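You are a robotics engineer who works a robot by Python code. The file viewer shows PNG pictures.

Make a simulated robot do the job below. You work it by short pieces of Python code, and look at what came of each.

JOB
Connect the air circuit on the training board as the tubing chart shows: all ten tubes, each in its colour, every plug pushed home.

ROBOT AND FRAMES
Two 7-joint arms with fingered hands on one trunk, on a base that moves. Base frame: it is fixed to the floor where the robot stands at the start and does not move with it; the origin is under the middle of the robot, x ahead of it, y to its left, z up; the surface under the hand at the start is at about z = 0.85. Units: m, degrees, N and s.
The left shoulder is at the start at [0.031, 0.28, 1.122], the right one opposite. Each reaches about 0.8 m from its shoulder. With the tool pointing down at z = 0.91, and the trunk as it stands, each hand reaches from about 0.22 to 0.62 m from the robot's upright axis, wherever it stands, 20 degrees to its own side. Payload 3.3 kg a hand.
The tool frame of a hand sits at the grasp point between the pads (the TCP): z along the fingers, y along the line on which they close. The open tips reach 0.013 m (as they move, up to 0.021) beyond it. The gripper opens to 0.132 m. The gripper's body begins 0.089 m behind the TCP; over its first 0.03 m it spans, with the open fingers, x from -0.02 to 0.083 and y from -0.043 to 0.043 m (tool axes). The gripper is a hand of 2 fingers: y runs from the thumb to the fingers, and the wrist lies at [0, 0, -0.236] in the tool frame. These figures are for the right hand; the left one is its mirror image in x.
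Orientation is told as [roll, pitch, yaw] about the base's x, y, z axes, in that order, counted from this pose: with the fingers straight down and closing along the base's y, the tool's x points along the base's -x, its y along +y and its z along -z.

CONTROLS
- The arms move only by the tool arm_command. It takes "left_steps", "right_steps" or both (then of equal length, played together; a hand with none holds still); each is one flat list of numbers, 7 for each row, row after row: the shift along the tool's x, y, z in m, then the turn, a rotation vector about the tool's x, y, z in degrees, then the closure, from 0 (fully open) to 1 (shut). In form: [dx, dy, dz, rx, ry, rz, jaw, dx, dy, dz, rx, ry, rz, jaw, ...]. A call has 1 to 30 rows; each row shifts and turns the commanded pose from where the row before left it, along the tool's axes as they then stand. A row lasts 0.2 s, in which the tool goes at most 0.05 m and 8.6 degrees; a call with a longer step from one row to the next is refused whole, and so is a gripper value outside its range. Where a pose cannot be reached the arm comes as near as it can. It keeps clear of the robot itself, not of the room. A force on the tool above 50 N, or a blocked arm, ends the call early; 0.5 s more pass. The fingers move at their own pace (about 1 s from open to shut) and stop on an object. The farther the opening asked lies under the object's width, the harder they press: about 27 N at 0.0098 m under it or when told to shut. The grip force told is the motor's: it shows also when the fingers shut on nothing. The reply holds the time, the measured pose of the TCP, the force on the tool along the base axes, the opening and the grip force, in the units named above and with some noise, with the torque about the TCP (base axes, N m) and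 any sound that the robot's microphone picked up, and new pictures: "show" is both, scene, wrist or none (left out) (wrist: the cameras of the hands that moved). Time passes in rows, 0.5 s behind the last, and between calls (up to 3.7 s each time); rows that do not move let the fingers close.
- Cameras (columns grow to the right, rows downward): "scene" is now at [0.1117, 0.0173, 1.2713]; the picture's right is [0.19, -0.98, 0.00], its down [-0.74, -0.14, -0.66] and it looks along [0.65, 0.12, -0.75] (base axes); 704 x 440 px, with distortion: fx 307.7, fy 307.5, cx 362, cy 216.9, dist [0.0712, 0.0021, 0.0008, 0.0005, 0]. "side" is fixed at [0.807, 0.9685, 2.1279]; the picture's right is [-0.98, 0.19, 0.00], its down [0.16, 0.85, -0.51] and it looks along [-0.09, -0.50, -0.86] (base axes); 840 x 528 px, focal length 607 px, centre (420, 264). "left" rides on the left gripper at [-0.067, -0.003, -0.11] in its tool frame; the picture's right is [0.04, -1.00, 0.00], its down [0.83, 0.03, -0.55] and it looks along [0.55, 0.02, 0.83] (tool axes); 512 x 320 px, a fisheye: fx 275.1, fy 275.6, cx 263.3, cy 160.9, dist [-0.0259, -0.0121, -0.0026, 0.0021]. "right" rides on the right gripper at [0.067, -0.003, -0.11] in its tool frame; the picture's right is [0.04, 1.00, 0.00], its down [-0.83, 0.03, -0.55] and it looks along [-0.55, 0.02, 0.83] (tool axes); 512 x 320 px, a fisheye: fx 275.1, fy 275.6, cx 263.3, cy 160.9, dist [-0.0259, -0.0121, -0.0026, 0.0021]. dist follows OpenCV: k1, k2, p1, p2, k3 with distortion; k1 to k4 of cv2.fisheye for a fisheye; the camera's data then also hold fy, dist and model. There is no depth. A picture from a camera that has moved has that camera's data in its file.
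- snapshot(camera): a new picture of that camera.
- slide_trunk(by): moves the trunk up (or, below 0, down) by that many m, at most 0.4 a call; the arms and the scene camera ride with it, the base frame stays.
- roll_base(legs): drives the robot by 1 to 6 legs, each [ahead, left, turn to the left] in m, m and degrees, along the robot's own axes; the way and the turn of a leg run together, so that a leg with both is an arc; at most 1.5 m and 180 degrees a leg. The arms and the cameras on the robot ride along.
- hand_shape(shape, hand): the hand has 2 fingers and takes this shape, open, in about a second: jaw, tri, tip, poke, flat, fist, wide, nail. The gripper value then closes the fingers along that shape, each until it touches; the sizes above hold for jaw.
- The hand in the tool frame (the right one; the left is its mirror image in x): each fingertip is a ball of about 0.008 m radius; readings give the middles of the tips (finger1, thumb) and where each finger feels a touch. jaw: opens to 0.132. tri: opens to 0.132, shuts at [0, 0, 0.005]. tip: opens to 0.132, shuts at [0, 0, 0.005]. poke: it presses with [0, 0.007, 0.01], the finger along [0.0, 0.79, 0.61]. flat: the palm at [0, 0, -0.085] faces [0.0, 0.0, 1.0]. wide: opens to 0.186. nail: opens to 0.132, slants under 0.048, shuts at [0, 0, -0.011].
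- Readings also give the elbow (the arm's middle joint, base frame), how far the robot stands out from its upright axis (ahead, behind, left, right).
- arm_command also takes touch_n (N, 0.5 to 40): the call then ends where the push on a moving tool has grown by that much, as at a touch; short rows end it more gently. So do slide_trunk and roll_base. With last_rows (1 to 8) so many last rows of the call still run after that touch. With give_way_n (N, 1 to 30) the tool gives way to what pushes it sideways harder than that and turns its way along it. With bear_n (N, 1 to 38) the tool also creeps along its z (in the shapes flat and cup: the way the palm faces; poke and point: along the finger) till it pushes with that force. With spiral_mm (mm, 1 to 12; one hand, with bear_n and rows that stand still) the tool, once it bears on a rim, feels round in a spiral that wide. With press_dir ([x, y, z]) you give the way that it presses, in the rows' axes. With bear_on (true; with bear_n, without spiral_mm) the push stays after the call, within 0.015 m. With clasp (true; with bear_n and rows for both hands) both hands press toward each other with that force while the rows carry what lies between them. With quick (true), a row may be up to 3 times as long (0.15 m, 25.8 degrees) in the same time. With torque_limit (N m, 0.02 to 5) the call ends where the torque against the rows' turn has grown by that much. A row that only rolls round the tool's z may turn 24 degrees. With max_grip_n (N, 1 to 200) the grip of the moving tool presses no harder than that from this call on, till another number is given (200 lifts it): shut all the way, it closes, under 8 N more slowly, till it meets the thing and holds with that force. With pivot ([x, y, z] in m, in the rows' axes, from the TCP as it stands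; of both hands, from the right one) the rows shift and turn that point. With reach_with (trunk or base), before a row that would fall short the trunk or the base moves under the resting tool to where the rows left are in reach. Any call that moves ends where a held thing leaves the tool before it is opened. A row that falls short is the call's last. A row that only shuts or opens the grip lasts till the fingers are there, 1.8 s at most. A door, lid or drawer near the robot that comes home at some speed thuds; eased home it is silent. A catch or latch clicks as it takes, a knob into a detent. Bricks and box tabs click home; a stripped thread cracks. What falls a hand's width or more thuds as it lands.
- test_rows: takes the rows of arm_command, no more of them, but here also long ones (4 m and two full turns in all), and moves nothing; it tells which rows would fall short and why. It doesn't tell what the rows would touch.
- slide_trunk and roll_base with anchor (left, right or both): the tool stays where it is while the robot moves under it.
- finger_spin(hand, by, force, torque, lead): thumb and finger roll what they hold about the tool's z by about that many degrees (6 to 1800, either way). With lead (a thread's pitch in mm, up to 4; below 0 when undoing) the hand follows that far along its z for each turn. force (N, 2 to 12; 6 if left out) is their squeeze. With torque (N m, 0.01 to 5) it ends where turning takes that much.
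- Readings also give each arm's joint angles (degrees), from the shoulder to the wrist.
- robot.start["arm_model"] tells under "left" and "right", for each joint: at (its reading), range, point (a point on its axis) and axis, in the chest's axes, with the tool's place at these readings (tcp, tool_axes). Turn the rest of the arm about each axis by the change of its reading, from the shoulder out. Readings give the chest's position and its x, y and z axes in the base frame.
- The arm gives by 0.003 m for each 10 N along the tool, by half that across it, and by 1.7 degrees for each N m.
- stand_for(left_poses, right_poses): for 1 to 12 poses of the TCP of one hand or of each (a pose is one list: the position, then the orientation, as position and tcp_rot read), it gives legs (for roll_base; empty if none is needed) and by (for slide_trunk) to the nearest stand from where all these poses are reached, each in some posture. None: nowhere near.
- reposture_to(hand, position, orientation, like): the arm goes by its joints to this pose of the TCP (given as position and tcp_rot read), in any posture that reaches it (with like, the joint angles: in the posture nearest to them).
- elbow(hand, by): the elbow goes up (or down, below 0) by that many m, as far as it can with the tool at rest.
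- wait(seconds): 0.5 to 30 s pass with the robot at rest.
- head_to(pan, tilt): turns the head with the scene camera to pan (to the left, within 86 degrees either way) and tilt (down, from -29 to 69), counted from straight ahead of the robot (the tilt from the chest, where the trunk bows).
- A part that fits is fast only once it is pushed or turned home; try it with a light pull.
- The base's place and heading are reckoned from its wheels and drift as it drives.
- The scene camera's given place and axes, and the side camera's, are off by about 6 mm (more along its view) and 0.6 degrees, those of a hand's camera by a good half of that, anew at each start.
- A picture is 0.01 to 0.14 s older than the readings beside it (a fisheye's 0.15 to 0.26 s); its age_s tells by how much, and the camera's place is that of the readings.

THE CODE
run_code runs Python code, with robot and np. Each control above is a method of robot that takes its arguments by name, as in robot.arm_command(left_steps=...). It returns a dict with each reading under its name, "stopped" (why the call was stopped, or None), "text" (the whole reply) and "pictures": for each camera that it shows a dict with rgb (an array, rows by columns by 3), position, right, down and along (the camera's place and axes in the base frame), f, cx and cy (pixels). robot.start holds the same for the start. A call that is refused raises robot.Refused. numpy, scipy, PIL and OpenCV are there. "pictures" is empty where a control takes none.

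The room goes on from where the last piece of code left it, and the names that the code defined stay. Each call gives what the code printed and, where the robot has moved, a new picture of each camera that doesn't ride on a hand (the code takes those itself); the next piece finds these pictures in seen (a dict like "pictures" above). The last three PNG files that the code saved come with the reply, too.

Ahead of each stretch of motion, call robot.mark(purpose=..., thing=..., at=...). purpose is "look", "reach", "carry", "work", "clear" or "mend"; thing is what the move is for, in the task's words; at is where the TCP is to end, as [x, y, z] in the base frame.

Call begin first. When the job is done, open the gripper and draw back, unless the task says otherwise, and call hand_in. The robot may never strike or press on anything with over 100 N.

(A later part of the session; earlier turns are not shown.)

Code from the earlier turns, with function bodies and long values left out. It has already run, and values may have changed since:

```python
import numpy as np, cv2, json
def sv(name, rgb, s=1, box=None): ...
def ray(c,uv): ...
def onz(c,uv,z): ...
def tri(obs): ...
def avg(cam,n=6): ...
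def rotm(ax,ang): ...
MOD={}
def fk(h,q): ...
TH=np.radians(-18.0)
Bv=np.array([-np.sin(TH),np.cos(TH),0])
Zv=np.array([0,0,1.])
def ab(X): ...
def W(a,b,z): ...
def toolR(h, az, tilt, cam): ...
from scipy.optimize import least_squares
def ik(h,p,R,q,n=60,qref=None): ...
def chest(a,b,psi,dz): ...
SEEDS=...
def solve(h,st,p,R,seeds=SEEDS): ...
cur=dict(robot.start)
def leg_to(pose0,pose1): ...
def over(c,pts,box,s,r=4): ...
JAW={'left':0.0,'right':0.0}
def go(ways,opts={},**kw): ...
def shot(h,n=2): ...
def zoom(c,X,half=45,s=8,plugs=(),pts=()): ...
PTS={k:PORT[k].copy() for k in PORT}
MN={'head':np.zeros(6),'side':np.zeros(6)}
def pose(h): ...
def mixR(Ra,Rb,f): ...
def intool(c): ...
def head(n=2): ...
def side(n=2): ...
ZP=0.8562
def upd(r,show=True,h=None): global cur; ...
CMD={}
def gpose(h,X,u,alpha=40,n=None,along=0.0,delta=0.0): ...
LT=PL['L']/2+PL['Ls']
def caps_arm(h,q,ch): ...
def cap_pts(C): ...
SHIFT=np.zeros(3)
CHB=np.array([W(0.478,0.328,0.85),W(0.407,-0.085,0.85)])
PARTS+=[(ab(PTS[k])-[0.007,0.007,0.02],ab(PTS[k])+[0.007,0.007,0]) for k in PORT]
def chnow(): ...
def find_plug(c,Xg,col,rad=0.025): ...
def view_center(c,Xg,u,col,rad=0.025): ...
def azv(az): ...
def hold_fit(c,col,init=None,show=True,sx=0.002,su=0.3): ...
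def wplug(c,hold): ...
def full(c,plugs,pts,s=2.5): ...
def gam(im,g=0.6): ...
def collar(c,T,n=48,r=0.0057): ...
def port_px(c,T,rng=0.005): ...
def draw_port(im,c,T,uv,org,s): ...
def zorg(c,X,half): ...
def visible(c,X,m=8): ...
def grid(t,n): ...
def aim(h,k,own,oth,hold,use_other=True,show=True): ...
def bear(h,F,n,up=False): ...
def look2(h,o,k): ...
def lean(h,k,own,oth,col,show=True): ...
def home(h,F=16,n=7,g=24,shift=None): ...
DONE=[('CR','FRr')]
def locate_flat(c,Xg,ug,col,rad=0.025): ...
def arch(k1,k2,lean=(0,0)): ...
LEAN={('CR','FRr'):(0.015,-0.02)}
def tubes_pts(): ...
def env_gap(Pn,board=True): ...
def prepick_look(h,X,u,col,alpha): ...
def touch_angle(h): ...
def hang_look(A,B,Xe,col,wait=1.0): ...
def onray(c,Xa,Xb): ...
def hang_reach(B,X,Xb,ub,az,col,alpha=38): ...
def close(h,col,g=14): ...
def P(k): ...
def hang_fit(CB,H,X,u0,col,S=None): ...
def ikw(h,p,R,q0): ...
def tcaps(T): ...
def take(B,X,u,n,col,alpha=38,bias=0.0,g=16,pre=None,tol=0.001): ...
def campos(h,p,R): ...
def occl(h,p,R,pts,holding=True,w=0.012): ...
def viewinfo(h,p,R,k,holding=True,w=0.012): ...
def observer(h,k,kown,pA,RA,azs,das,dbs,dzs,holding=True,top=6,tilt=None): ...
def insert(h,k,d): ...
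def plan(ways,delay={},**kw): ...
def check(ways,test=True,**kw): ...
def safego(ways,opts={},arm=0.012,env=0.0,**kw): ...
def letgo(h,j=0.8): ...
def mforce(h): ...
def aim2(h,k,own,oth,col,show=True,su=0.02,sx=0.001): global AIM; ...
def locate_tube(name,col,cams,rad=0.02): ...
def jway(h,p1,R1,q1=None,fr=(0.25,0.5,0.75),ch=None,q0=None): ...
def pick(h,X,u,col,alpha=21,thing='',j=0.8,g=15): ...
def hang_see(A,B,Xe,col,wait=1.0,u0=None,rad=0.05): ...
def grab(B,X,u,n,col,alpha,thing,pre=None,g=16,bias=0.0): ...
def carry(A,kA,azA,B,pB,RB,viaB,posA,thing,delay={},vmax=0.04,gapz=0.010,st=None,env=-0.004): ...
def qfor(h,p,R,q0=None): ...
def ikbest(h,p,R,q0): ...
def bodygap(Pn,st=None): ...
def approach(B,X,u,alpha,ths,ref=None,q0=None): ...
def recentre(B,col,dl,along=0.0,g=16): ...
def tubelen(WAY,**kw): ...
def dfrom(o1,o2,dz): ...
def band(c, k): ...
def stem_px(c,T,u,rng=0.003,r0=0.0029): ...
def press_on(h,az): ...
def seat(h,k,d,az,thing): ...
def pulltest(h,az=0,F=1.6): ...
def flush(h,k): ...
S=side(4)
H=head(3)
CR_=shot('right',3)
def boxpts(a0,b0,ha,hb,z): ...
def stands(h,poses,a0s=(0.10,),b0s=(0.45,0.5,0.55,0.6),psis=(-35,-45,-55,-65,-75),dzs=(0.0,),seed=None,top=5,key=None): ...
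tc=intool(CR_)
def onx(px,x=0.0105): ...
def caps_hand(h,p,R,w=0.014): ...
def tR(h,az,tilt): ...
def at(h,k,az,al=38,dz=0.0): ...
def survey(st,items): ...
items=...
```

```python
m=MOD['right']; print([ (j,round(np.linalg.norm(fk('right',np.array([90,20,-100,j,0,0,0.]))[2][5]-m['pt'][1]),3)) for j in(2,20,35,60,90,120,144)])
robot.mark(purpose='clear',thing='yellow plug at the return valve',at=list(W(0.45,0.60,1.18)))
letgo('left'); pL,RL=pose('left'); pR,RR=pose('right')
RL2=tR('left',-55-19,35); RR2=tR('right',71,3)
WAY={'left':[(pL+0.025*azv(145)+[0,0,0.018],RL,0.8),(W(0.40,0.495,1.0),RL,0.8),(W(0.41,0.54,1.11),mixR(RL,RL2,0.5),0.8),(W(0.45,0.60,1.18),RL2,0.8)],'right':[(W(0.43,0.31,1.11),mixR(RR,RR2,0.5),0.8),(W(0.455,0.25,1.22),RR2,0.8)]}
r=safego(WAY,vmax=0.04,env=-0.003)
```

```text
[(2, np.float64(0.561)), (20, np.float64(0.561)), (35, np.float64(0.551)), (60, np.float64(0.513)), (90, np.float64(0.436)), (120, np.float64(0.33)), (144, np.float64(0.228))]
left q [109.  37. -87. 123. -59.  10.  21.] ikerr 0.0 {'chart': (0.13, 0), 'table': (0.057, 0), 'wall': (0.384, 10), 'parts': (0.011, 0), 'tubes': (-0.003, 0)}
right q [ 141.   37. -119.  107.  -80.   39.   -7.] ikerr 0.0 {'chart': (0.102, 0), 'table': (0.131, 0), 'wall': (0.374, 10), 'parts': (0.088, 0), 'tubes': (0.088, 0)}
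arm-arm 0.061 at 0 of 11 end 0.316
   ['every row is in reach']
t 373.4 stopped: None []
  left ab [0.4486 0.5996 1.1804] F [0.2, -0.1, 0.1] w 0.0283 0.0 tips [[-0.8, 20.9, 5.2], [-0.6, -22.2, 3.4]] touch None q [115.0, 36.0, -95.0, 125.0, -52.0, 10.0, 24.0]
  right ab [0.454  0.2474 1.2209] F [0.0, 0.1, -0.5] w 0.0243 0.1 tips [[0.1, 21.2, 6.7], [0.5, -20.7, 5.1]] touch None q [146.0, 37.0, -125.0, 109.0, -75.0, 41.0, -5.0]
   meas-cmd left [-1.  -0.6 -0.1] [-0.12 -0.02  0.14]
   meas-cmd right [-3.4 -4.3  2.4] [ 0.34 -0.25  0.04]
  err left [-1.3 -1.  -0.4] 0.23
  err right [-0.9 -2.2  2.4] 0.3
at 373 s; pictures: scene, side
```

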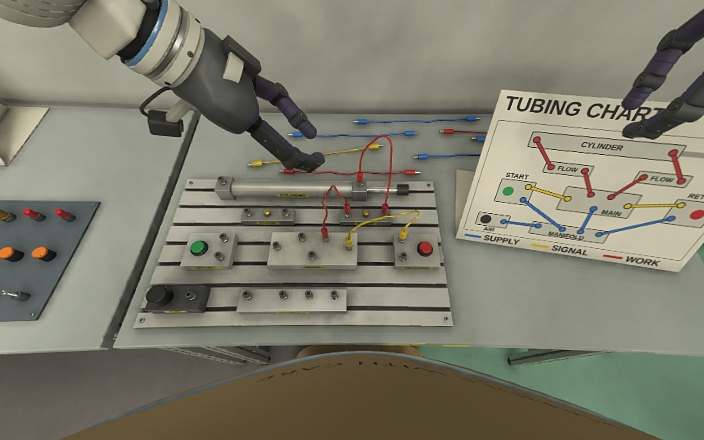

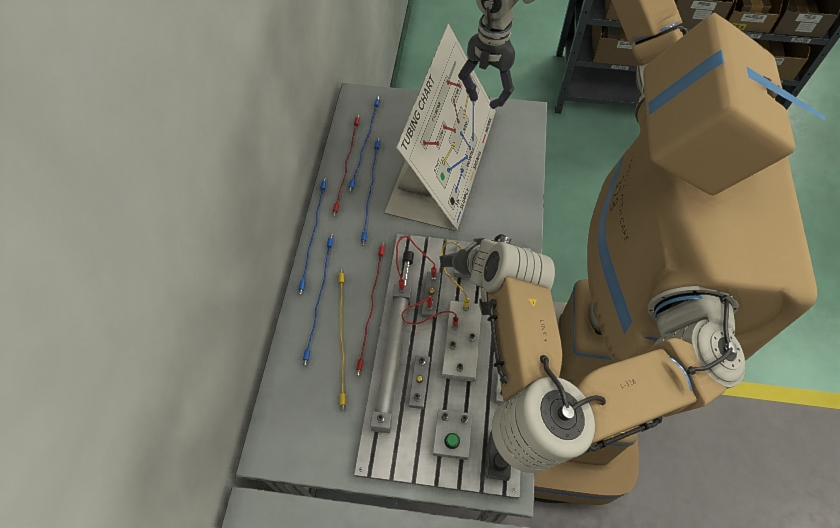

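```python
print(TH,MN, type(CHB))
H0=head(4); S0=side(4)
```

```text
-0.3141592653589793 {'head': array([-0.0034, -0.0033,  0.0018, -0.0059,  0.005 , -0.0103]), 'side': array([ 0.0006,  0.0059,  0.0034, -0.0035,  0.0018, -0.0087])} <class 'numpy.ndarray'>
at 373 s; pictures: none, as the robot has not moved
```

```python
ODO=[np.eye(3),np.zeros(3)]
_pose0=pose; _avg0=avg
def pose(h): p,R=_pose0(h); return ODO[0]@p+ODO[1],ODO[0]@R
def chnow(): return ODO[0]@np.array(cur['chest position'])+ODO[1],ODO[0]@np.array(cur['chest axes']).T
def simpath(h,S,q=None,ch=None):
    c,Rc=ch or chnow(); q=np.array(cur[h+'_joint angles']) if q is None else q; out=[]
    for p,R,j in S:
        q,e,er=ik(h,Rc.T@(p-c),Rc.T@R,q,n=11); out.append((q,e,er))
    return out
def avg(cam,n=6):
    p=_avg0(cam,n)
    if cam!='side':
        p['position']=ODO[0]@np.asarray(p['position'])+ODO[1]
        for k in('right','down','along'): p[k]=ODO[0]@np.asarray(p[k])
    return p
PORTS=['AIR','M1','M2','M3','M4','Sn','Sf','VL','VP','VA','VB','VR','Rn','Rf','FLl','FLr','FRl','FRr','CR','CL']
def free(): used=sum(map(list,DONE),[]); return [k for k in PORTS if k not in used]
def feats():
    return {k:PTS[k]+[0,0,0.0015] for k in free()}
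def port_obs(c,rng):
    o={}
    for k,X in feats().items():
        if visible(c,X,12):
            pu,s=port_px(c,X,rng); o[k]=(onz(c,pu,X[2])[0]-X,s)
    return o
REF={k:v for k,(v,s) in port_obs(H0,0.004).items() if s>0.45}; print({k:(ab(v)[:2]*1000).round(1).tolist() for k,v in REF.items()})
def stand():
    x,y,th=cur['robot x, y, heading']; X=ODO[0]@np.array([x,y,0])+ODO[1]; return ab(X)[0],ab(X)[1],th+np.degrees(np.arctan2(ODO[0][1,0],ODO[0][0,0]))+18
def relocate(rngs=(0.009,0.004)):
    for rng in rngs:
        H=head(3); o=port_obs(H,rng); ks=[k for k in o if k in REF and o[k][1]>0.4]; F=feats()
        A_=np.array([F[k]+o[k][0]-REF[k] for k in ks]); B_=np.array([F[k] for k in ks]); c0=B_.mean(0)
        def f(p): return (((A_-c0)@rotm(Zv,p[2]/100).T+c0+[p[0]/1000,p[1]/1000,0]-B_)[:,:2].ravel()*1000)
        med=np.median((B_-A_)[:,:2],0)*1000; s=least_squares(f,[med[0],med[1],0],loss='cauchy',f_scale=1.0); Rz=rotm(Zv,s.x[2]/100); t=c0-Rz@c0+[s.x[0]/1000,s.x[1]/1000,0]
        ODO[0],ODO[1]=Rz@ODO[0],Rz@ODO[1]+t; print('n',len(ks),'shift mm',s.x[:2].round(1),'deg',round(np.degrees(s.x[2]/100),2),'res',np.abs(s.fun).reshape(-1,2).max(1).round(1))
    CMD.clear(); print('stand',np.round(stand(),3)); return head(2)
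def drive(a,b,psi,**kw):
    a0,b0,p0=stand(); leg=leg_to((a0,b0,p0),(a,b,psi)); print('leg',np.round(leg,3)); r=upd(robot.roll_base(legs=[leg],**kw)); CMD.clear(); return r
robot.mark(purpose='reach',thing='plug of the red tube behind the board',at=list(W(0.55,0.45,1.12)))
r=drive(0.11,0.62,19)
r=upd(robot.slide_trunk(by=-0.1)); CMD.clear(); print(cur['chest position'],cur['chest axes'],cur['robot x, y, heading'])
H=relocate(); sv('a.png',over(H,list(feats().values()),(200,120,660,400),3))
```

```text
{'M1': [-1.7, -1.8], 'M2': [-2.0, -1.7], 'M3': [-2.0, -2.1], 'M4': [-3.8, -0.5], 'Sn': [-1.7, -1.9], 'Sf': [-2.1, -1.5], 'VL': [-1.5, -0.1], 'VP': [-0.6, -0.7], 'VA': [-0.9, -0.0], 'Rn': [-2.5, 0.0], 'FLl': [-2.4, -0.0], 'FLr': [-3.2, -0.7], 'CL': [-0.3, 0.8]}
leg [ 0.029  0.081 18.8  ]
t 375.3 stopped: None []
  left ab [0.423  0.7968 1.1792] F [-0.1, 0.3, -0.4] w 0.0283 0.1 tips [[-0.8, 20.9, 5.2], [-0.6, -22.2, 3.4]] touch None q [115.0, 36.0, -95.0, 125.0, -52.0, 10.0, 24.0]
  right ab [0.5432 0.4693 1.221 ] F [-0.4, 0.4, 0.3] w 0.0243 0.2 tips [[0.1, 21.2, 6.7], [0.5, -20.7, 5.1]] touch None q [146.0, 36.0, -125.0, 109.0, -75.0, 41.0, -5.0]
t 377.1 stopped: None []
  left ab [0.4224 0.796  1.0798] F [0.3, 0.1, -0.1] w 0.0283 0.1 tips [[-0.8, 20.9, 5.2], [-0.6, -22.2, 3.4]] touch None q [97.0, 34.0, -68.0, 124.0, -74.0, 7.0, 22.0]
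  right ab [0.5434 0.4677 1.1225] F [0.5, -0.9, -0.6] w 0.0243 0.1 tips [[0.1, 21.2, 6.7], [0.5, -20.7, 5.1]] touch None q [141.0, 39.0, -115.0, 108.0, -84.0, 38.0, -7.0]
[0.3046, 0.5541, 1.226] [[0.9994, 0.0258, -0.0215], [-0.0258, 0.9997, 0.0004], [0.0215, 0.0001, 0.9998]] [0.2973, 0.5582, 1.3]
n 13 shift mm [ 0.2 -1.7] deg 0.21 res [0.3 0.5 0.3 2.7 0.2 0.6 1.  0.6 0.4 2.4 0.7 6.6 2.1]
n 13 shift mm [-0.  0.] deg 0.0 res [0.3 0.5 0.3 2.8 0.2 0.6 1.  0.6 0.3 2.5 0.7 6.6 2.1]
stand [ 0.111  0.62  19.506]
at 377 s; pictures: scene, side, a.png
```

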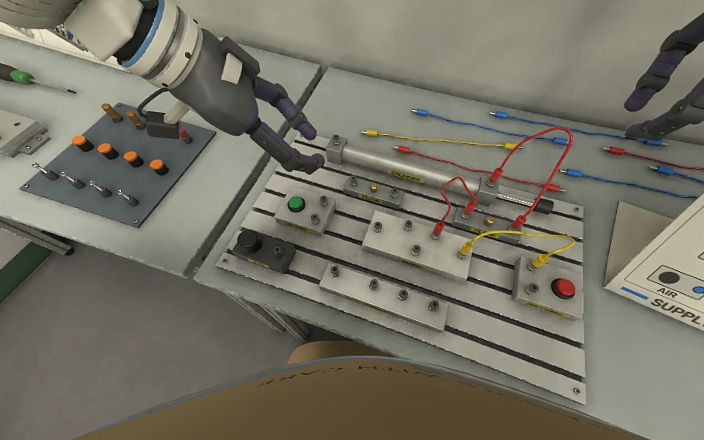

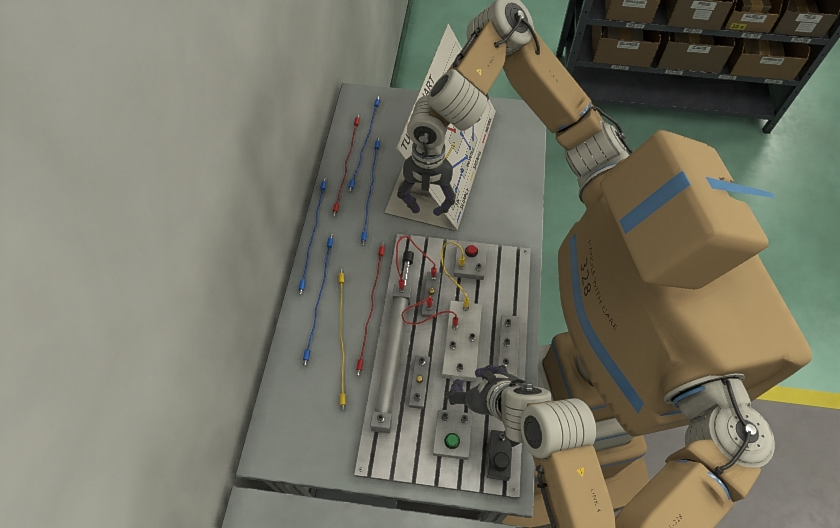

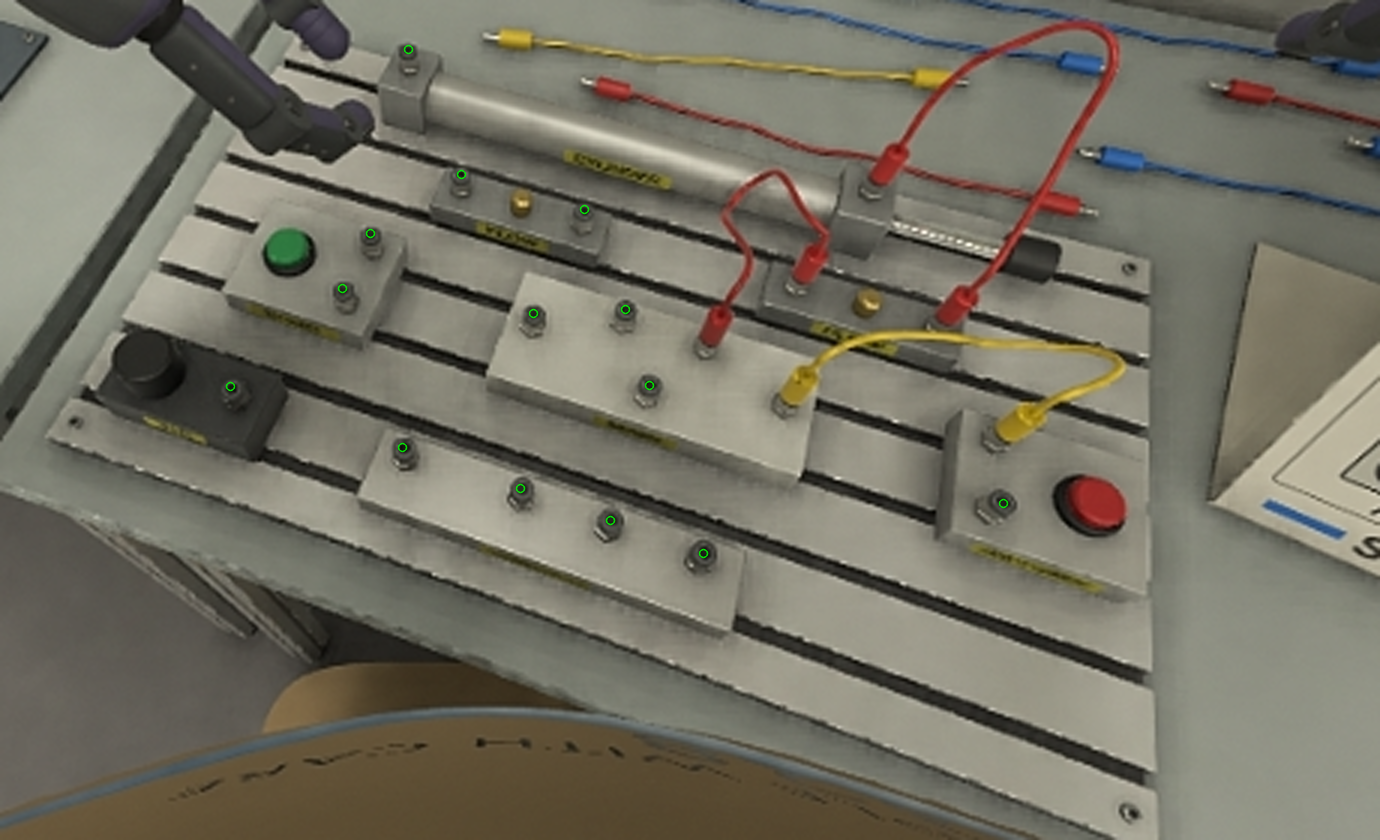

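```python
import time
print(LT,ZP,DONE,LEAN,SHIFT)
print({k:ab(v).round(3).tolist() for k,v in PTS.items()})
```

```text
0.0241 0.8562 [('CR', 'FRr'), ('FRl', 'VB'), ('Rf', 'VR')] {('CR', 'FRr'): (0.015, -0.02)} [0. 0. 0.]
{'AIR': [0.339, 0.841, 0.909], 'M1': [0.342, 0.745, 0.9], 'M2': [0.343, 0.68, 0.899], 'M3': [0.343, 0.633, 0.899], 'M4': [0.343, 0.586, 0.9], 'Sn': [0.418, 0.814, 0.901], 'Sf': [0.458, 0.814, 0.899], 'VL': [0.439, 0.706, 0.902], 'VP': [0.419, 0.634, 0.903], 'VA': [0.459, 0.658, 0.903], 'VB': [0.458, 0.61, 0.902], 'VR': [0.441, 0.563, 0.902], 'Rn': [0.42, 0.454, 0.9], 'Rf': [0.46, 0.455, 0.9], 'FLl': [0.521, 0.78, 0.894], 'FRl': [0.52, 0.568, 0.895], 'FRr': [0.522, 0.489, 0.896], 'CR': [0.588, 0.543, 0.918], 'FLr': [0.521, 0.701, 0.896], 'CL': [0.586, 0.841, 0.917], 'R1r': [0.309, -0.047, 0.857], 'R1l': [0.307, 0.249, 0.857], 'R2r': [0.349, 0.024, 0.857], 'R2l': [0.347, 0.319, 0.857], 'Y1r': [0.377, -0.043, 0.857], 'Y1l': [0.373, 0.253, 0.857], 'R3r': [0.657, 0.42, 0.857], 'R3l': [0.655, 0.715, 0.857], 'Y2r': [0.739, 0.507, 0.857], 'Y2l': [0.677, 0.797, 0.857], 'B1r': [0.787, 0.414, 0.857], 'B1l': [0.776, 0.709, 0.857], 'B2r': [0.84, 0.244, 0.857], 'B2l': [0.827, 0.538, 0.857], 'B3r': [0.729, 0.075, 0.862], 'B3l': [0.707, 0.384, 0.857], 'B4r': [0.754, -0.081, 0.862], 'B4l': [0.768, 0.228, 0.857], 'R4r': [0.799, -0.004, 0.862], 'R4l': [0.793, 0.309, 0.857]}
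at 377 s; pictures: none, as the robot has not moved
```

```python
H=head(3); S_=side(3)
sv('a.png',H['rgb'],2); sv('b.png',S_['rgb'],2)
CR_=shot('right'); CL_=shot('left'); sv('c.png',np.hstack([CL_['rgb'],CR_['rgb']]),1.8)
print(cur['text'])
```

```text
time: 0.0
left_position: [0.4343, 0.3443, 1.0742]
left_tcp_rot: [0.0, 0.1, 0.0]
left_contact_force: [0.2, -0.3, -0.5]
left_torque: [0.0, 0.02, 0.0]
left_grip_width: 0.1319
left_finger_force: 0.0
left_shape: jaw
left_fingertips: [[0.0, 0.0736, 0.0051], [-0.0002, -0.0752, 0.0048]]
left_joint angles: [148.1, 18.5, -145.9, 71.1, -83.7, 57.3, -151.0]
left_elbow: [0.2109, 0.3584, 1.3411]
right_position: [0.4061, -0.0512, 1.0539]
right_tcp_rot: [-0.1, 0.2, 0.0]
right_contact_force: [0.0, 0.5, 0.8]
right_torque: [-0.03, -0.04, 0.01]
right_grip_width: 0.132
right_finger_force: 0.1
right_shape: jaw
right_fingertips: [[0.0002, 0.074, 0.0055], [0.0005, -0.0732, 0.0044]]
right_joint angles: [139.5, -13.3, -118.8, 59.6, -84.0, 58.3, 63.7]
right_elbow: [0.2313, -0.1895, 1.3154]
trunk travel left (down, up): [-0.404, 0.357]
robot x, y, heading: [-0.0007, 0.0007, 0.1]
stands out: [0.524, 0.28, 0.432, 0.341]
chest position: [0.0156, 0.0016, 1.1226]
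chest axes: [[0.9985, -0.0001, -0.0541], [0.0, 1.0, -0.0013], [0.0541, 0.0013, 0.9985]]
head pan, tilt: [10.9, 48.5]
at 377 s; pictures: a.png, b.png, c.png
```

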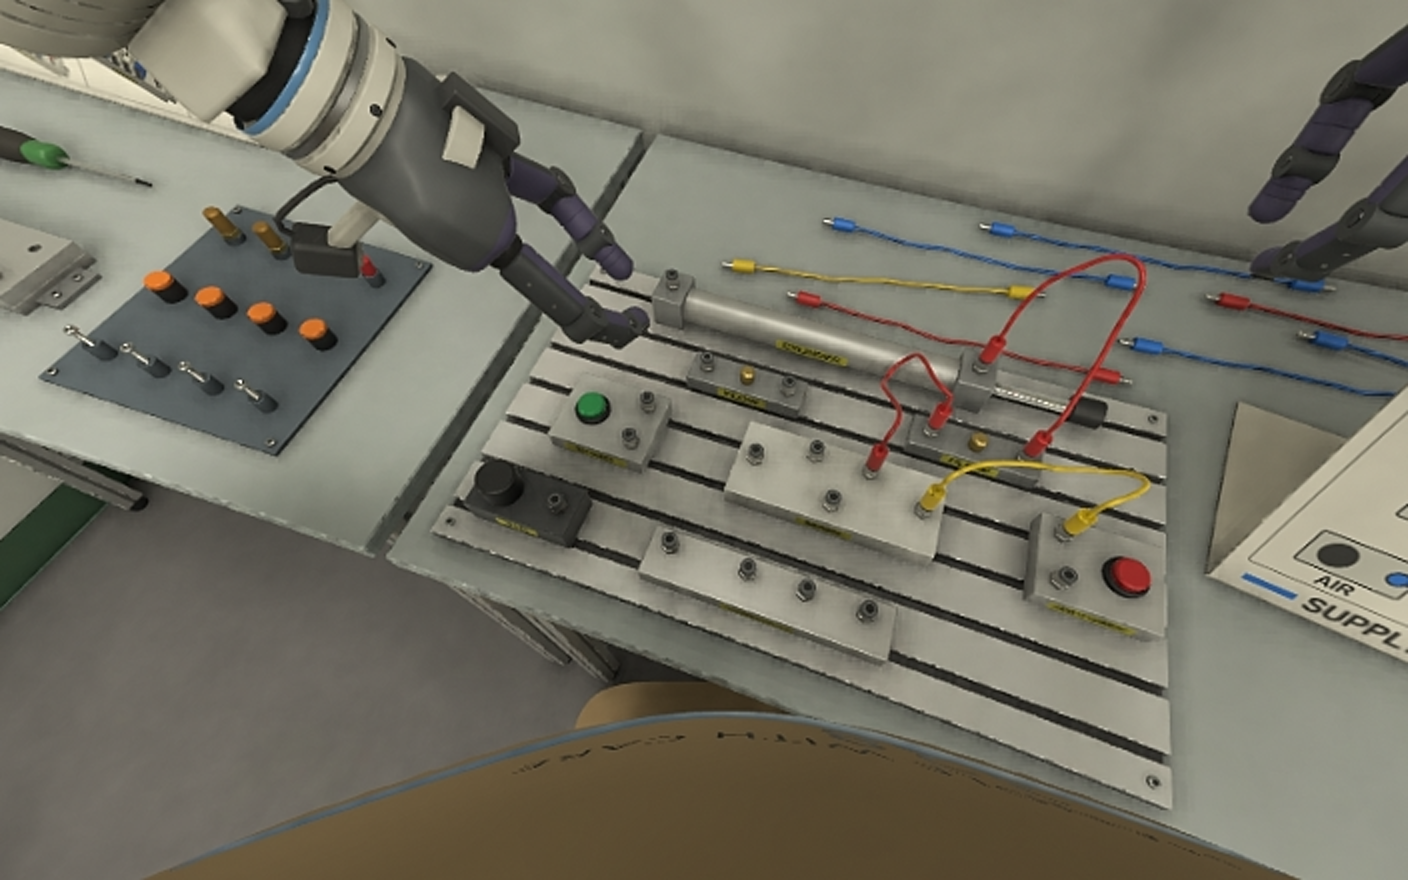

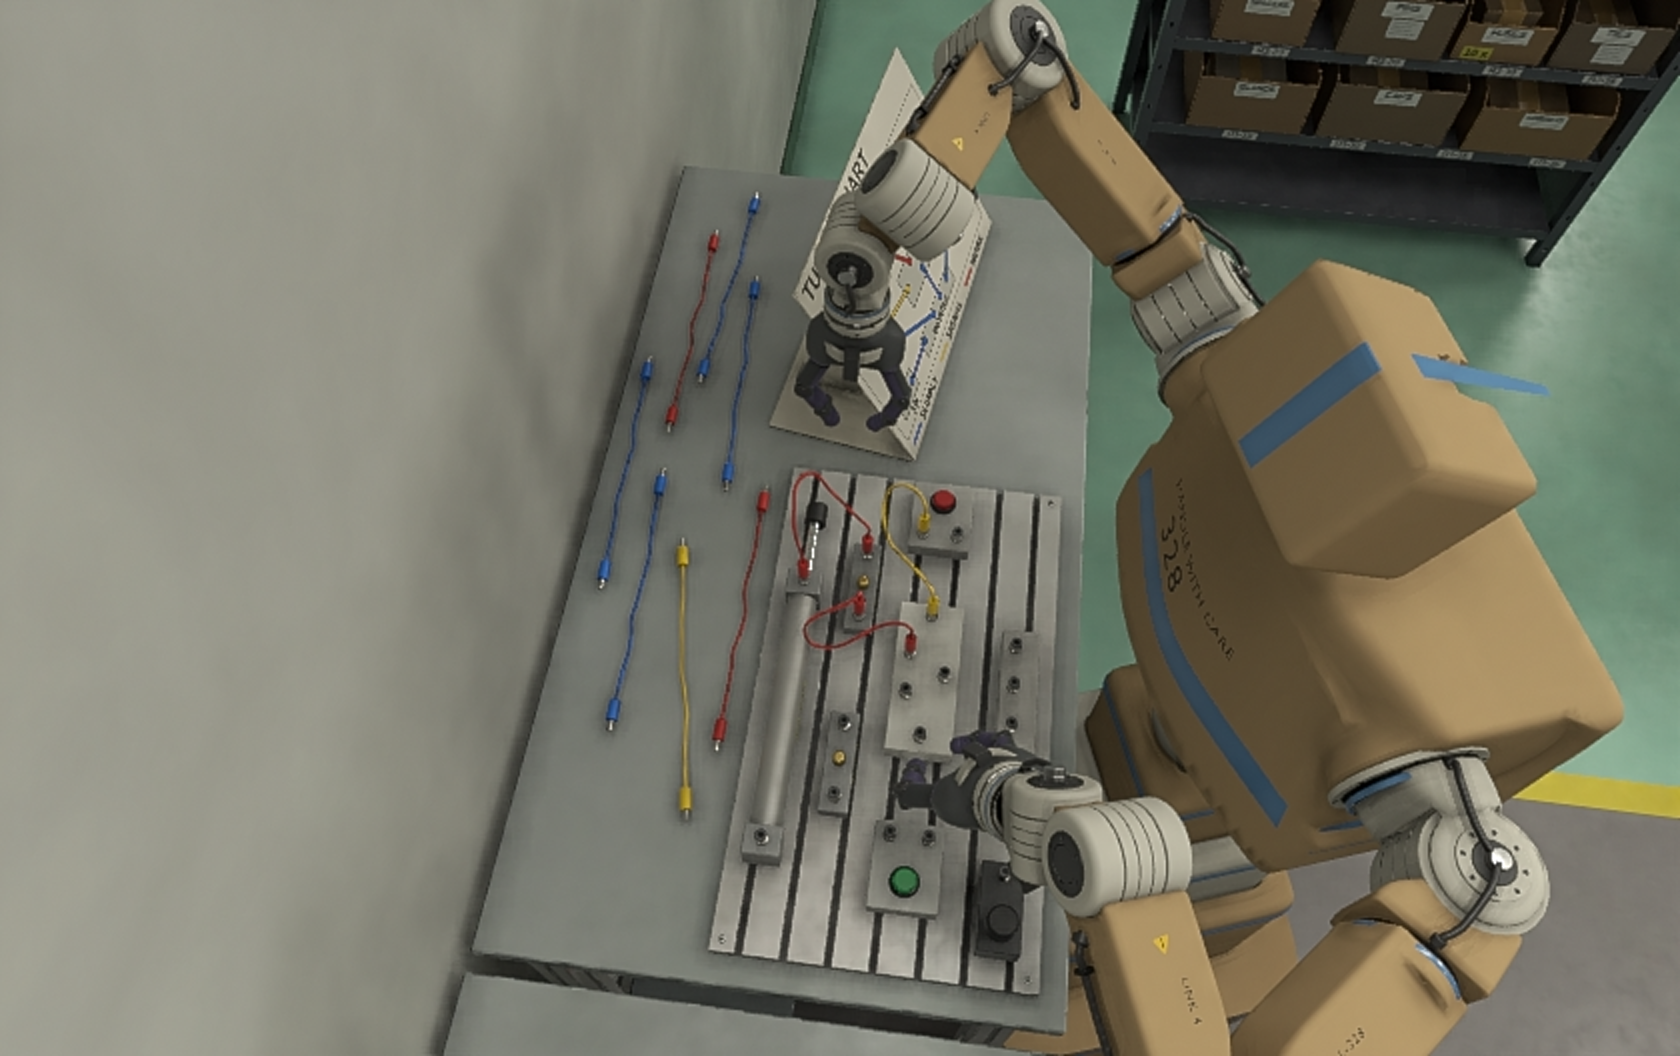

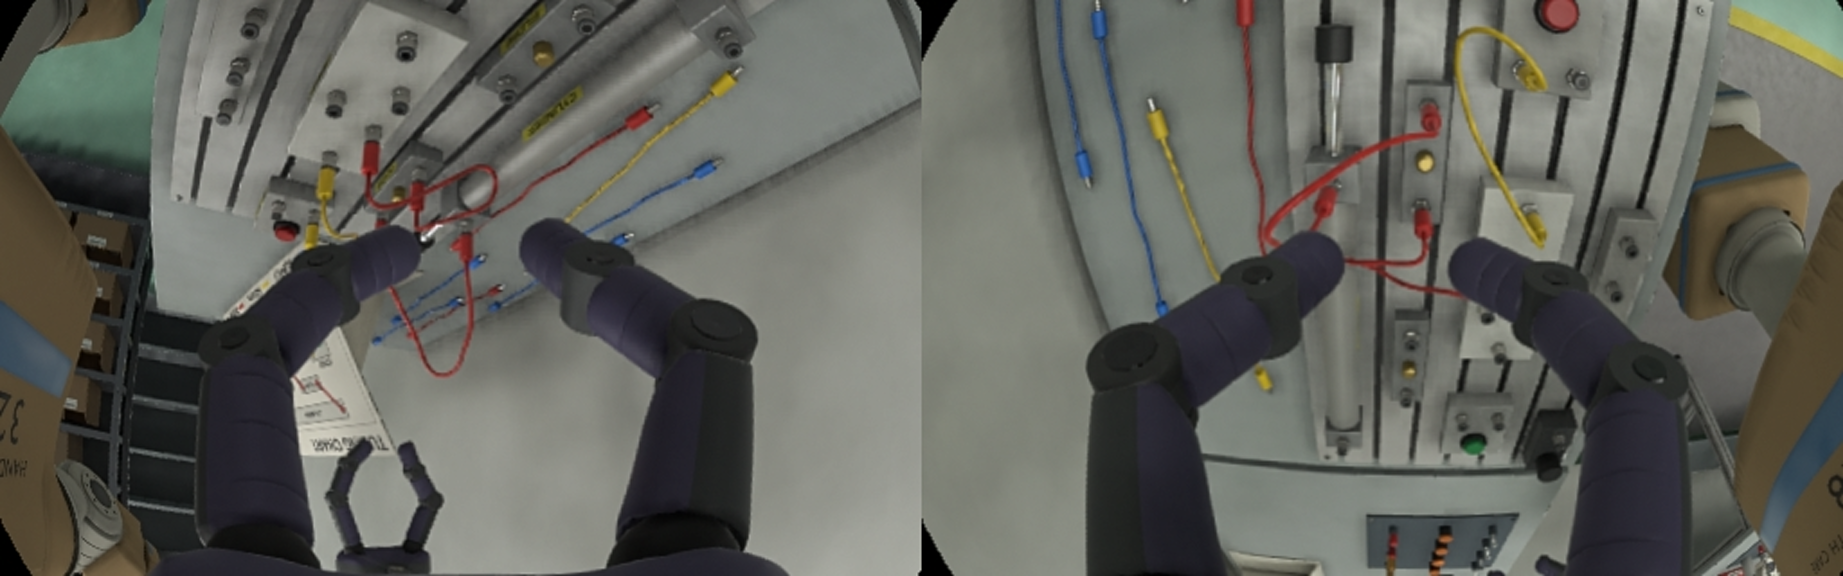

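```python
Xa,e=tri([(H,np.array([1130,257])/2),(S_,np.array([812,472])/2)]); print('arch1 top',ab(Xa),e)
print(ab(arch('CR','FRr',LEAN[('CR','FRr')])[12,:3]))
o=locate_tube('R3','red',[H,S_])
for e in o:
    for X,u in o[e]: print(e,ab(X).round(4),ab(u).round(3))
Xr,ur=locate_flat(CR_,PTS['R3r'],-Bv,'red',0.02); print(ab(Xr),ab(ur))
X,u=o['r'][0]
Rg=tR('right',90,0)
check({'right':[(W(.640,.43,1.06),Rg,0.83),(X+[0,0,0.09],Rg,0.83),(X+[0,0,0.005],Rg,0.83)]})
print(PARTS)
```

```text
arch1 top [0.5814 0.5001 1.0561] [array([ 2.7, -0.6]), array([-0. ,  1.4])]
[0.5677 0.4938 1.0435]
plug [0.6562 0.717  0.8562] dir [-0.034  0.999  0.   ] r,L 0.0062 0.0242 n 29 rms px 0.26
plug [0.6556 0.7136 0.8562] dir [-0.005  1.     0.   ] r,L 0.0062 0.0242 n 28 rms px 0.39
plug [0.6594 0.4213 0.8562] dir [ 0.054 -0.999 -0.   ] r,L 0.0062 0.0242 n 34 rms px 0.31
plug [0.6568 0.4212 0.8562] dir [ 0.019 -1.    -0.   ] r,L 0.0062 0.0242 n 24 rms px 0.33
l [0.6562 0.717  0.8562] [-0.034  0.999  0.   ]
l [0.6556 0.7136 0.8562] [-0.005  1.     0.   ]
r [0.6594 0.4213 0.8562] [ 0.054 -0.999 -0.   ]
r [0.6568 0.4212 0.8562] [ 0.019 -1.    -0.   ]
plug [0.6573 0.4191 0.8562] dir [ 0.003 -1.     0.   ] r,L 0.0062 0.0242 n 30 rms px 0.14
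[0.6573 0.4191 0.8562] [ 0.0032 -1.      0.    ]
right q [  98.   36. -121.   74.  -66.   12.  -31.] ikerr 0.0 {'chart': (0.037, 5), 'table': (-0.003, 9), 'wall': (0.167, 6), 'parts': (0.003, 9), 'tubes': (0.061, 2)}
arm-arm 0.326 at 0 of 10 end 0.374
   ['every row is in reach']
[((0.297, 0.365, 0.85), (0.625, 0.947, 0.862)), ((0.405, 0.375, 0.85), (0.475, 0.472, 0.884)), ((0.425, 0.395, 0.85), (0.457, 0.427, 0.897)), ((0.405, 0.545, 0.85), (0.475, 0.722, 0.888)), ((0.405, 0.795, 0.85), (0.475, 0.892, 0.884)), ((0.423, 0.843, 0.85), (0.455, 0.875, 0.897)), ((0.508, 0.475, 0.85), (0.536, 0.582, 0.88)), ((0.508, 0.687, 0.85), (0.536, 0.794, 0.88)), ((0.515, 0.521, 0.85), (0.529, 0.535, 0.895)), ((0.515, 0.733, 0.85), (0.529, 0.747, 0.895)), ((0.57, 0.527, 0.85), (0.606, 0.857, 0.9)), ((0.58, 0.43, 0.875), (0.595, 0.53, 0.89)), ((0.576, 0.41, 0.87), (0.6, 0.436, 0.894)), ((0.315, 0.562, 0.85), (0.36, 0.765, 0.884)), ((0.315, 0.815, 0.85), (0.36, 0.925, 0.893)), ((0.32, 0.875, 0.85), (0.358, 0.913, 0.92)), (array([0.3325, 0.8338, 0.8886]), array([0.3465, 0.8478, 0.9086])), (array([0.3351, 0.7382, 0.8796]), array([0.3491, 0.7522, 0.8996])), (array([0.3356, 0.6733, 0.8793]), array([0.3496, 0.6873, 0.8993])), (array([0.3359, 0.6263, 0.8792]), array([0.3499, 0.6403, 0.8992])), (array([0.3363, 0.5793, 0.8796]), array([0.3503, 0.5933, 0.8996])), (array([0.4106, 0.8066, 0.8808]), array([0.4246, 0.8206, 0.9008])), (array([0.451 , 0.8072, 0.8787]), array([0.465 , 0.8212, 0.8987])), (array([0.4323, 0.6989, 0.8815]), array([0.4463, 0.7129, 0.9015])), (array([0.4118, 0.6268, 0.8829]), array([0.4258, 0.6408, 0.9029])), (array([0.4519, 0.6513, 0.8831]), array([0.4659, 0.6653, 0.9031])), (array([0.4508, 0.6038, 0.8869]), array([0.4648, 0.6178, 0.9069])), (array([0.4325, 0.555 , 0.8834]),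 array([0.4465, 0.569 , 0.9034])), (array([0.4132, 0.4469, 0.8798]), array([0.4272, 0.4609, 0.8998])), (array([0.4536, 0.4466, 0.8772]), array([0.4676, 0.4606, 0.8972])), (array([0.5137, 0.7732, 0.8738]), array([0.5277, 0.7872, 0.8938])), (array([0.5156, 0.561 , 0.8732]), array([0.5296, 0.575 , 0.8932])), (array([0.5148, 0.4816, 0.8758]), array([0.5288, 0.4956, 0.8958])), (array([0.5813, 0.5357, 0.8955]), array([0.5953, 0.5497, 0.9155])), (array([0.5139, 0.6936, 0.8757]), array([0.5279, 0.7076, 0.8957])), (array([0.5788, 0.8338, 0.8971]), array([0.5928, 0.8478, 0.9171]))]
at 377 s; pictures: scene, side
```

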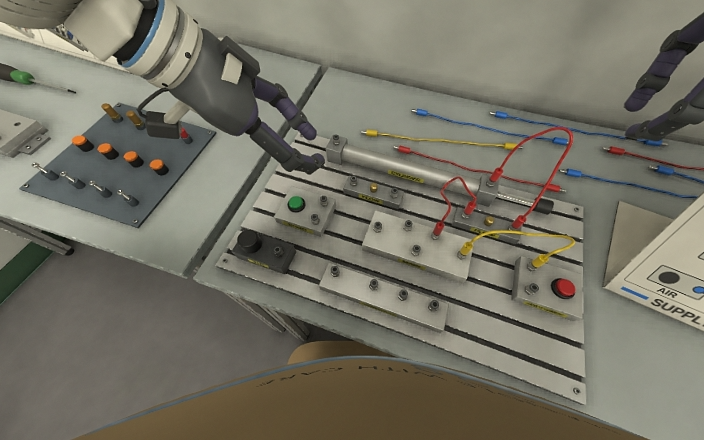

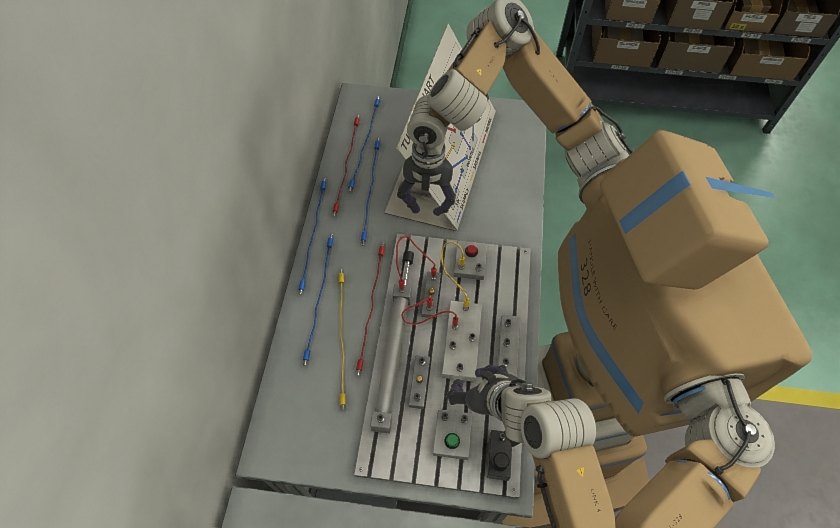

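```python
LEAN[('CR','FRr')]=(0.028,-0.014)
X,u=Xr,ur
robot.mark(purpose='reach',thing='red tube, right plug',at=list(X+[0,0,0.005]))
r=upd(robot.hand_shape(shape='nail',hand='right'),h='right'); JAW['right']=0.0; CMD.clear()
r=go({'right':[(W(.640,.43,1.06),Rg,0.83),(X+[0,0,0.05],Rg,0.83)]})
C=shot('right'); sv('a.png',C['rgb'],3); H=head(2); sv('b.png',zoom(H,X+[0,0,0.05],70,6))
print(r['text'])
```

```text
t 378.0 stopped: None []
  right ab [0.5428 0.4658 1.1199] F [-0.5, 0.4, -0.4] w 0.1256 0.0 tips [[0.5, 73.0, 4.7], [0.2, -73.2, 5.0]] touch None q [141.0, 39.0, -115.0, 108.0, -84.0, 38.0, -7.0]
t 381.0 stopped: None []
  right ab [0.6564 0.4217 0.9081] F [0.3, -0.5, -0.5] w 0.0211 0.0 tips [[0.0, 18.8, -10.4], [0.2, -20.2, -10.9]] touch None q [109.0, 38.0, -128.0, 82.0, -65.0, 17.0, -27.0]
   meas-cmd right [-0.5  0.3  1.9] [ 0.26 -0.07  0.14]
  err right [-0.5  0.3  1.9] 0.3
time: 381.0
left_position: [0.6485, 0.6256, 1.08]
left_tcp_rot: [0.0, 35.1, 107.5]
left_contact_force: [0.6, -0.2, -0.2]
left_torque: [0.0, 0.0, -0.01]
left_grip_width: 0.0283
left_finger_force: 0.0
left_shape: jaw
left_fingertips: [[-0.0008, 0.0209, 0.0052], [-0.0006, -0.0222, 0.0034]]
left_joint angles: [97.2, 34.0, -68.4, 124.2, -74.1, 6.6, 21.8]
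left_elbow: [0.5609, 0.9829, 1.263]
right_position: [0.7546, 0.1982, 0.9081]
right_tcp_rot: [0.0, -0.1, 71.7]
right_contact_force: [0.3, -0.5, -0.5]
right_torque: [0.02, 0.01, 0.01]
right_grip_width: 0.0211
right_finger_force: 0.0
right_shape: nail
right_fingertips: [[0.0, 0.0188, -0.0104], [0.0002, -0.0202, -0.0109]]
right_joint angles: [108.9, 37.6, -127.6, 82.1, -65.2, 17.4, -26.6]
right_elbow: [0.5694, 0.1209, 1.2848]
right joints allow a turn about the tool's z of: [200.0, -150.0]
trunk travel left (down, up): [-0.508, 0.253]
robot x, y, heading: [0.2973, 0.5582, 1.3]
stands out: [0.519, 0.309, 0.488, 0.517]
chest position: [0.3055, 0.5542, 1.2238]
chest axes: [[0.9994, 0.0258, -0.0223], [-0.0258, 0.9997, 0.0006], [0.0223, 0.0, 0.9998]]
head pan, tilt: [0.0, 60.0]
at 381 s; pictures: scene, side, a.png, b.png
```

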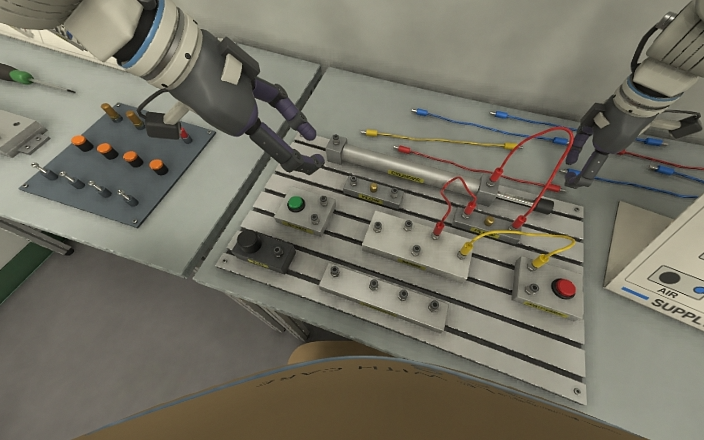

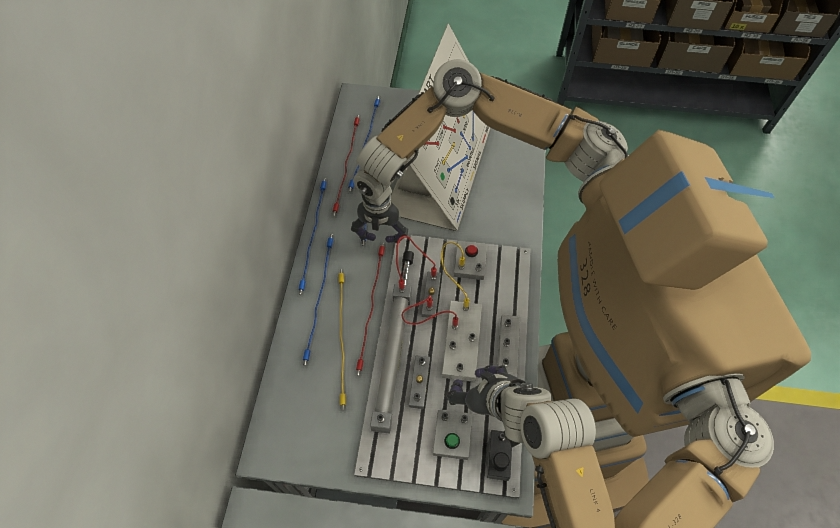

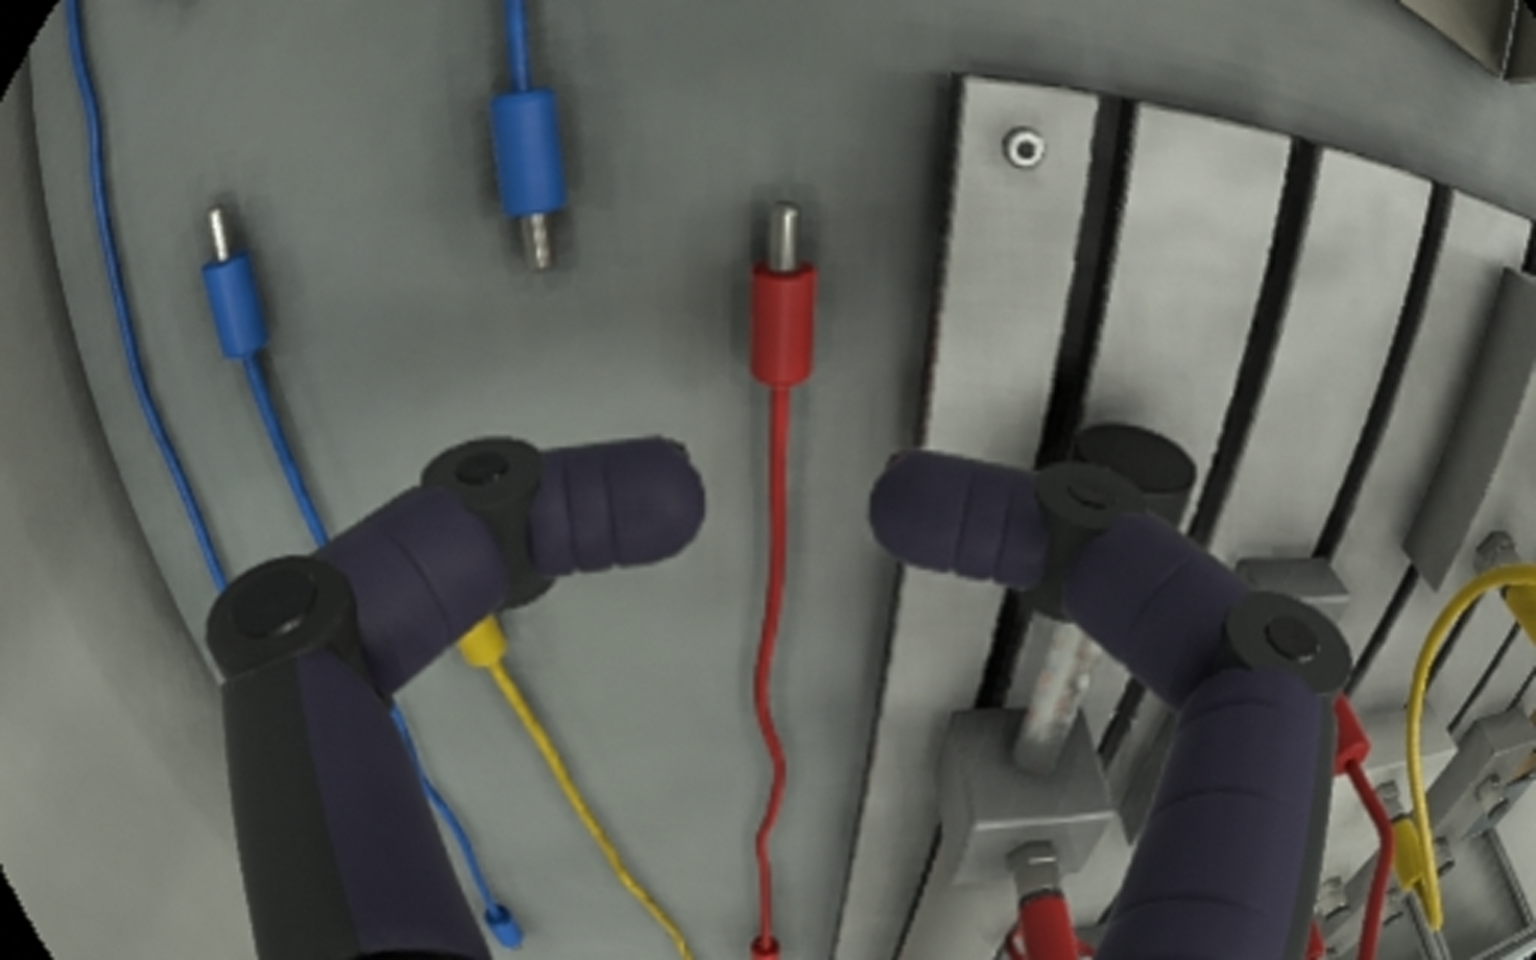

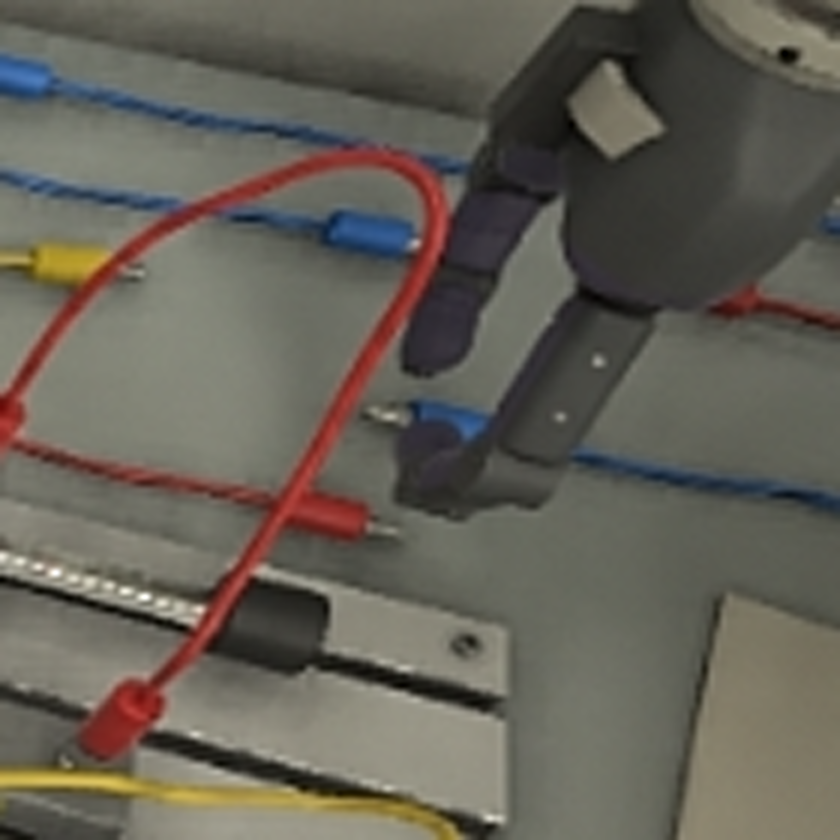

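```python
tc=intool(C)
def onplx(tc,px,x):
    d=ray(tc,np.array(px,float))[0]; t=(x-tc['position'][0])/d[0]; return tc['position']+t*d
for px in [(482,468),(1092,492),(275,600),(1292,638)]:
    print([ (onplx(tc,(np.array(px)+.5)/3-.5,x)*1000).round(1).tolist() for x in(0.0105,0.012)])
for px in [(650,505),(925,508),(685,445),(890,455)]:
    print((onplx(tc,(np.array(px)+.5)/3-.5,0)*1000).round(1))
X,u=locate_flat(C,X,u,'red',0.012)
# board edge
for px in [(958,75),(925,400),(850,900)]: print(ab(onz(C,(np.array(px)+.5)/3-.5,0.862)[0]))
```

```text
[[10.5, -38.9, -19.9], [12.0, -37.9, -22.2]]
[[10.5, 37.9, -20.6], [12.0, 36.8, -22.9]]
[[10.5, -55.8, -47.1], [12.0, -54.3, -48.6]]
[[10.5, 54.8, -48.2], [12.0, 53.2, -49.7]]
[  0.  -18.9 -11.7]
[  0.   18.9 -10.2]
[  0.  -15.8   4.3]
[ 0.  15.3  3.5]
plug [0.6584 0.4186 0.8562] dir [ 0.011 -1.    -0.   ] r,L 0.0062 0.0242 n 93 rms px 0.17
[0.6293 0.3658 0.862 ]
[0.6284 0.432  0.862 ]
[0.6237 0.6446 0.862 ]
at 381 s; pictures: none, as the robot has not moved
```

```python
pg=W(ab(X)[0]+0.003,ab(X)[1]+0.0005,0.857)
robot.mark(purpose='reach',thing='red tube, right plug',at=list(pg+W(0.016,0,-0.007)))
r=go({'right':[(pg+[0,0,0.008],Rg,0.83),(pg,Rg,0.83),(pg+W(0.016,0,-0.002),Rg,0.83)]},vmax=0.012,opts=dict(touch_n=6))
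C=shot('right'); sv('a.png',C['rgb'],3)
X2,u2=locate_flat(C,X+W(0.012,0,0),u,'red',0.015); print(ab(X2),ab(pose('right')[0]))
```

```text
t 384.0 stopped: None []
  right ab [0.6753 0.4207 0.8528] F [0.1, 0.2, -0.4] w 0.0215 0.0 tips [[0.0, 18.8, -10.4], [0.2, -20.2, -10.9]] touch None q [97.0, 34.0, -124.0, 68.0, -62.0, 15.0, -33.0]
   meas-cmd right [-0.4  2.7 -1.3] [-0.04  0.03  0.35]
  err right [ 0.1  2.1 -3.2] 0.38
plug [0.6702 0.4189 0.8562] dir [ 0.07  -0.998  0.   ] r,L 0.0062 0.0242 n 98 rms px 0.3
[0.6702 0.4189 0.8562] [0.6774 0.4212 0.8518]
at 384 s; pictures: scene, side, a.png
```

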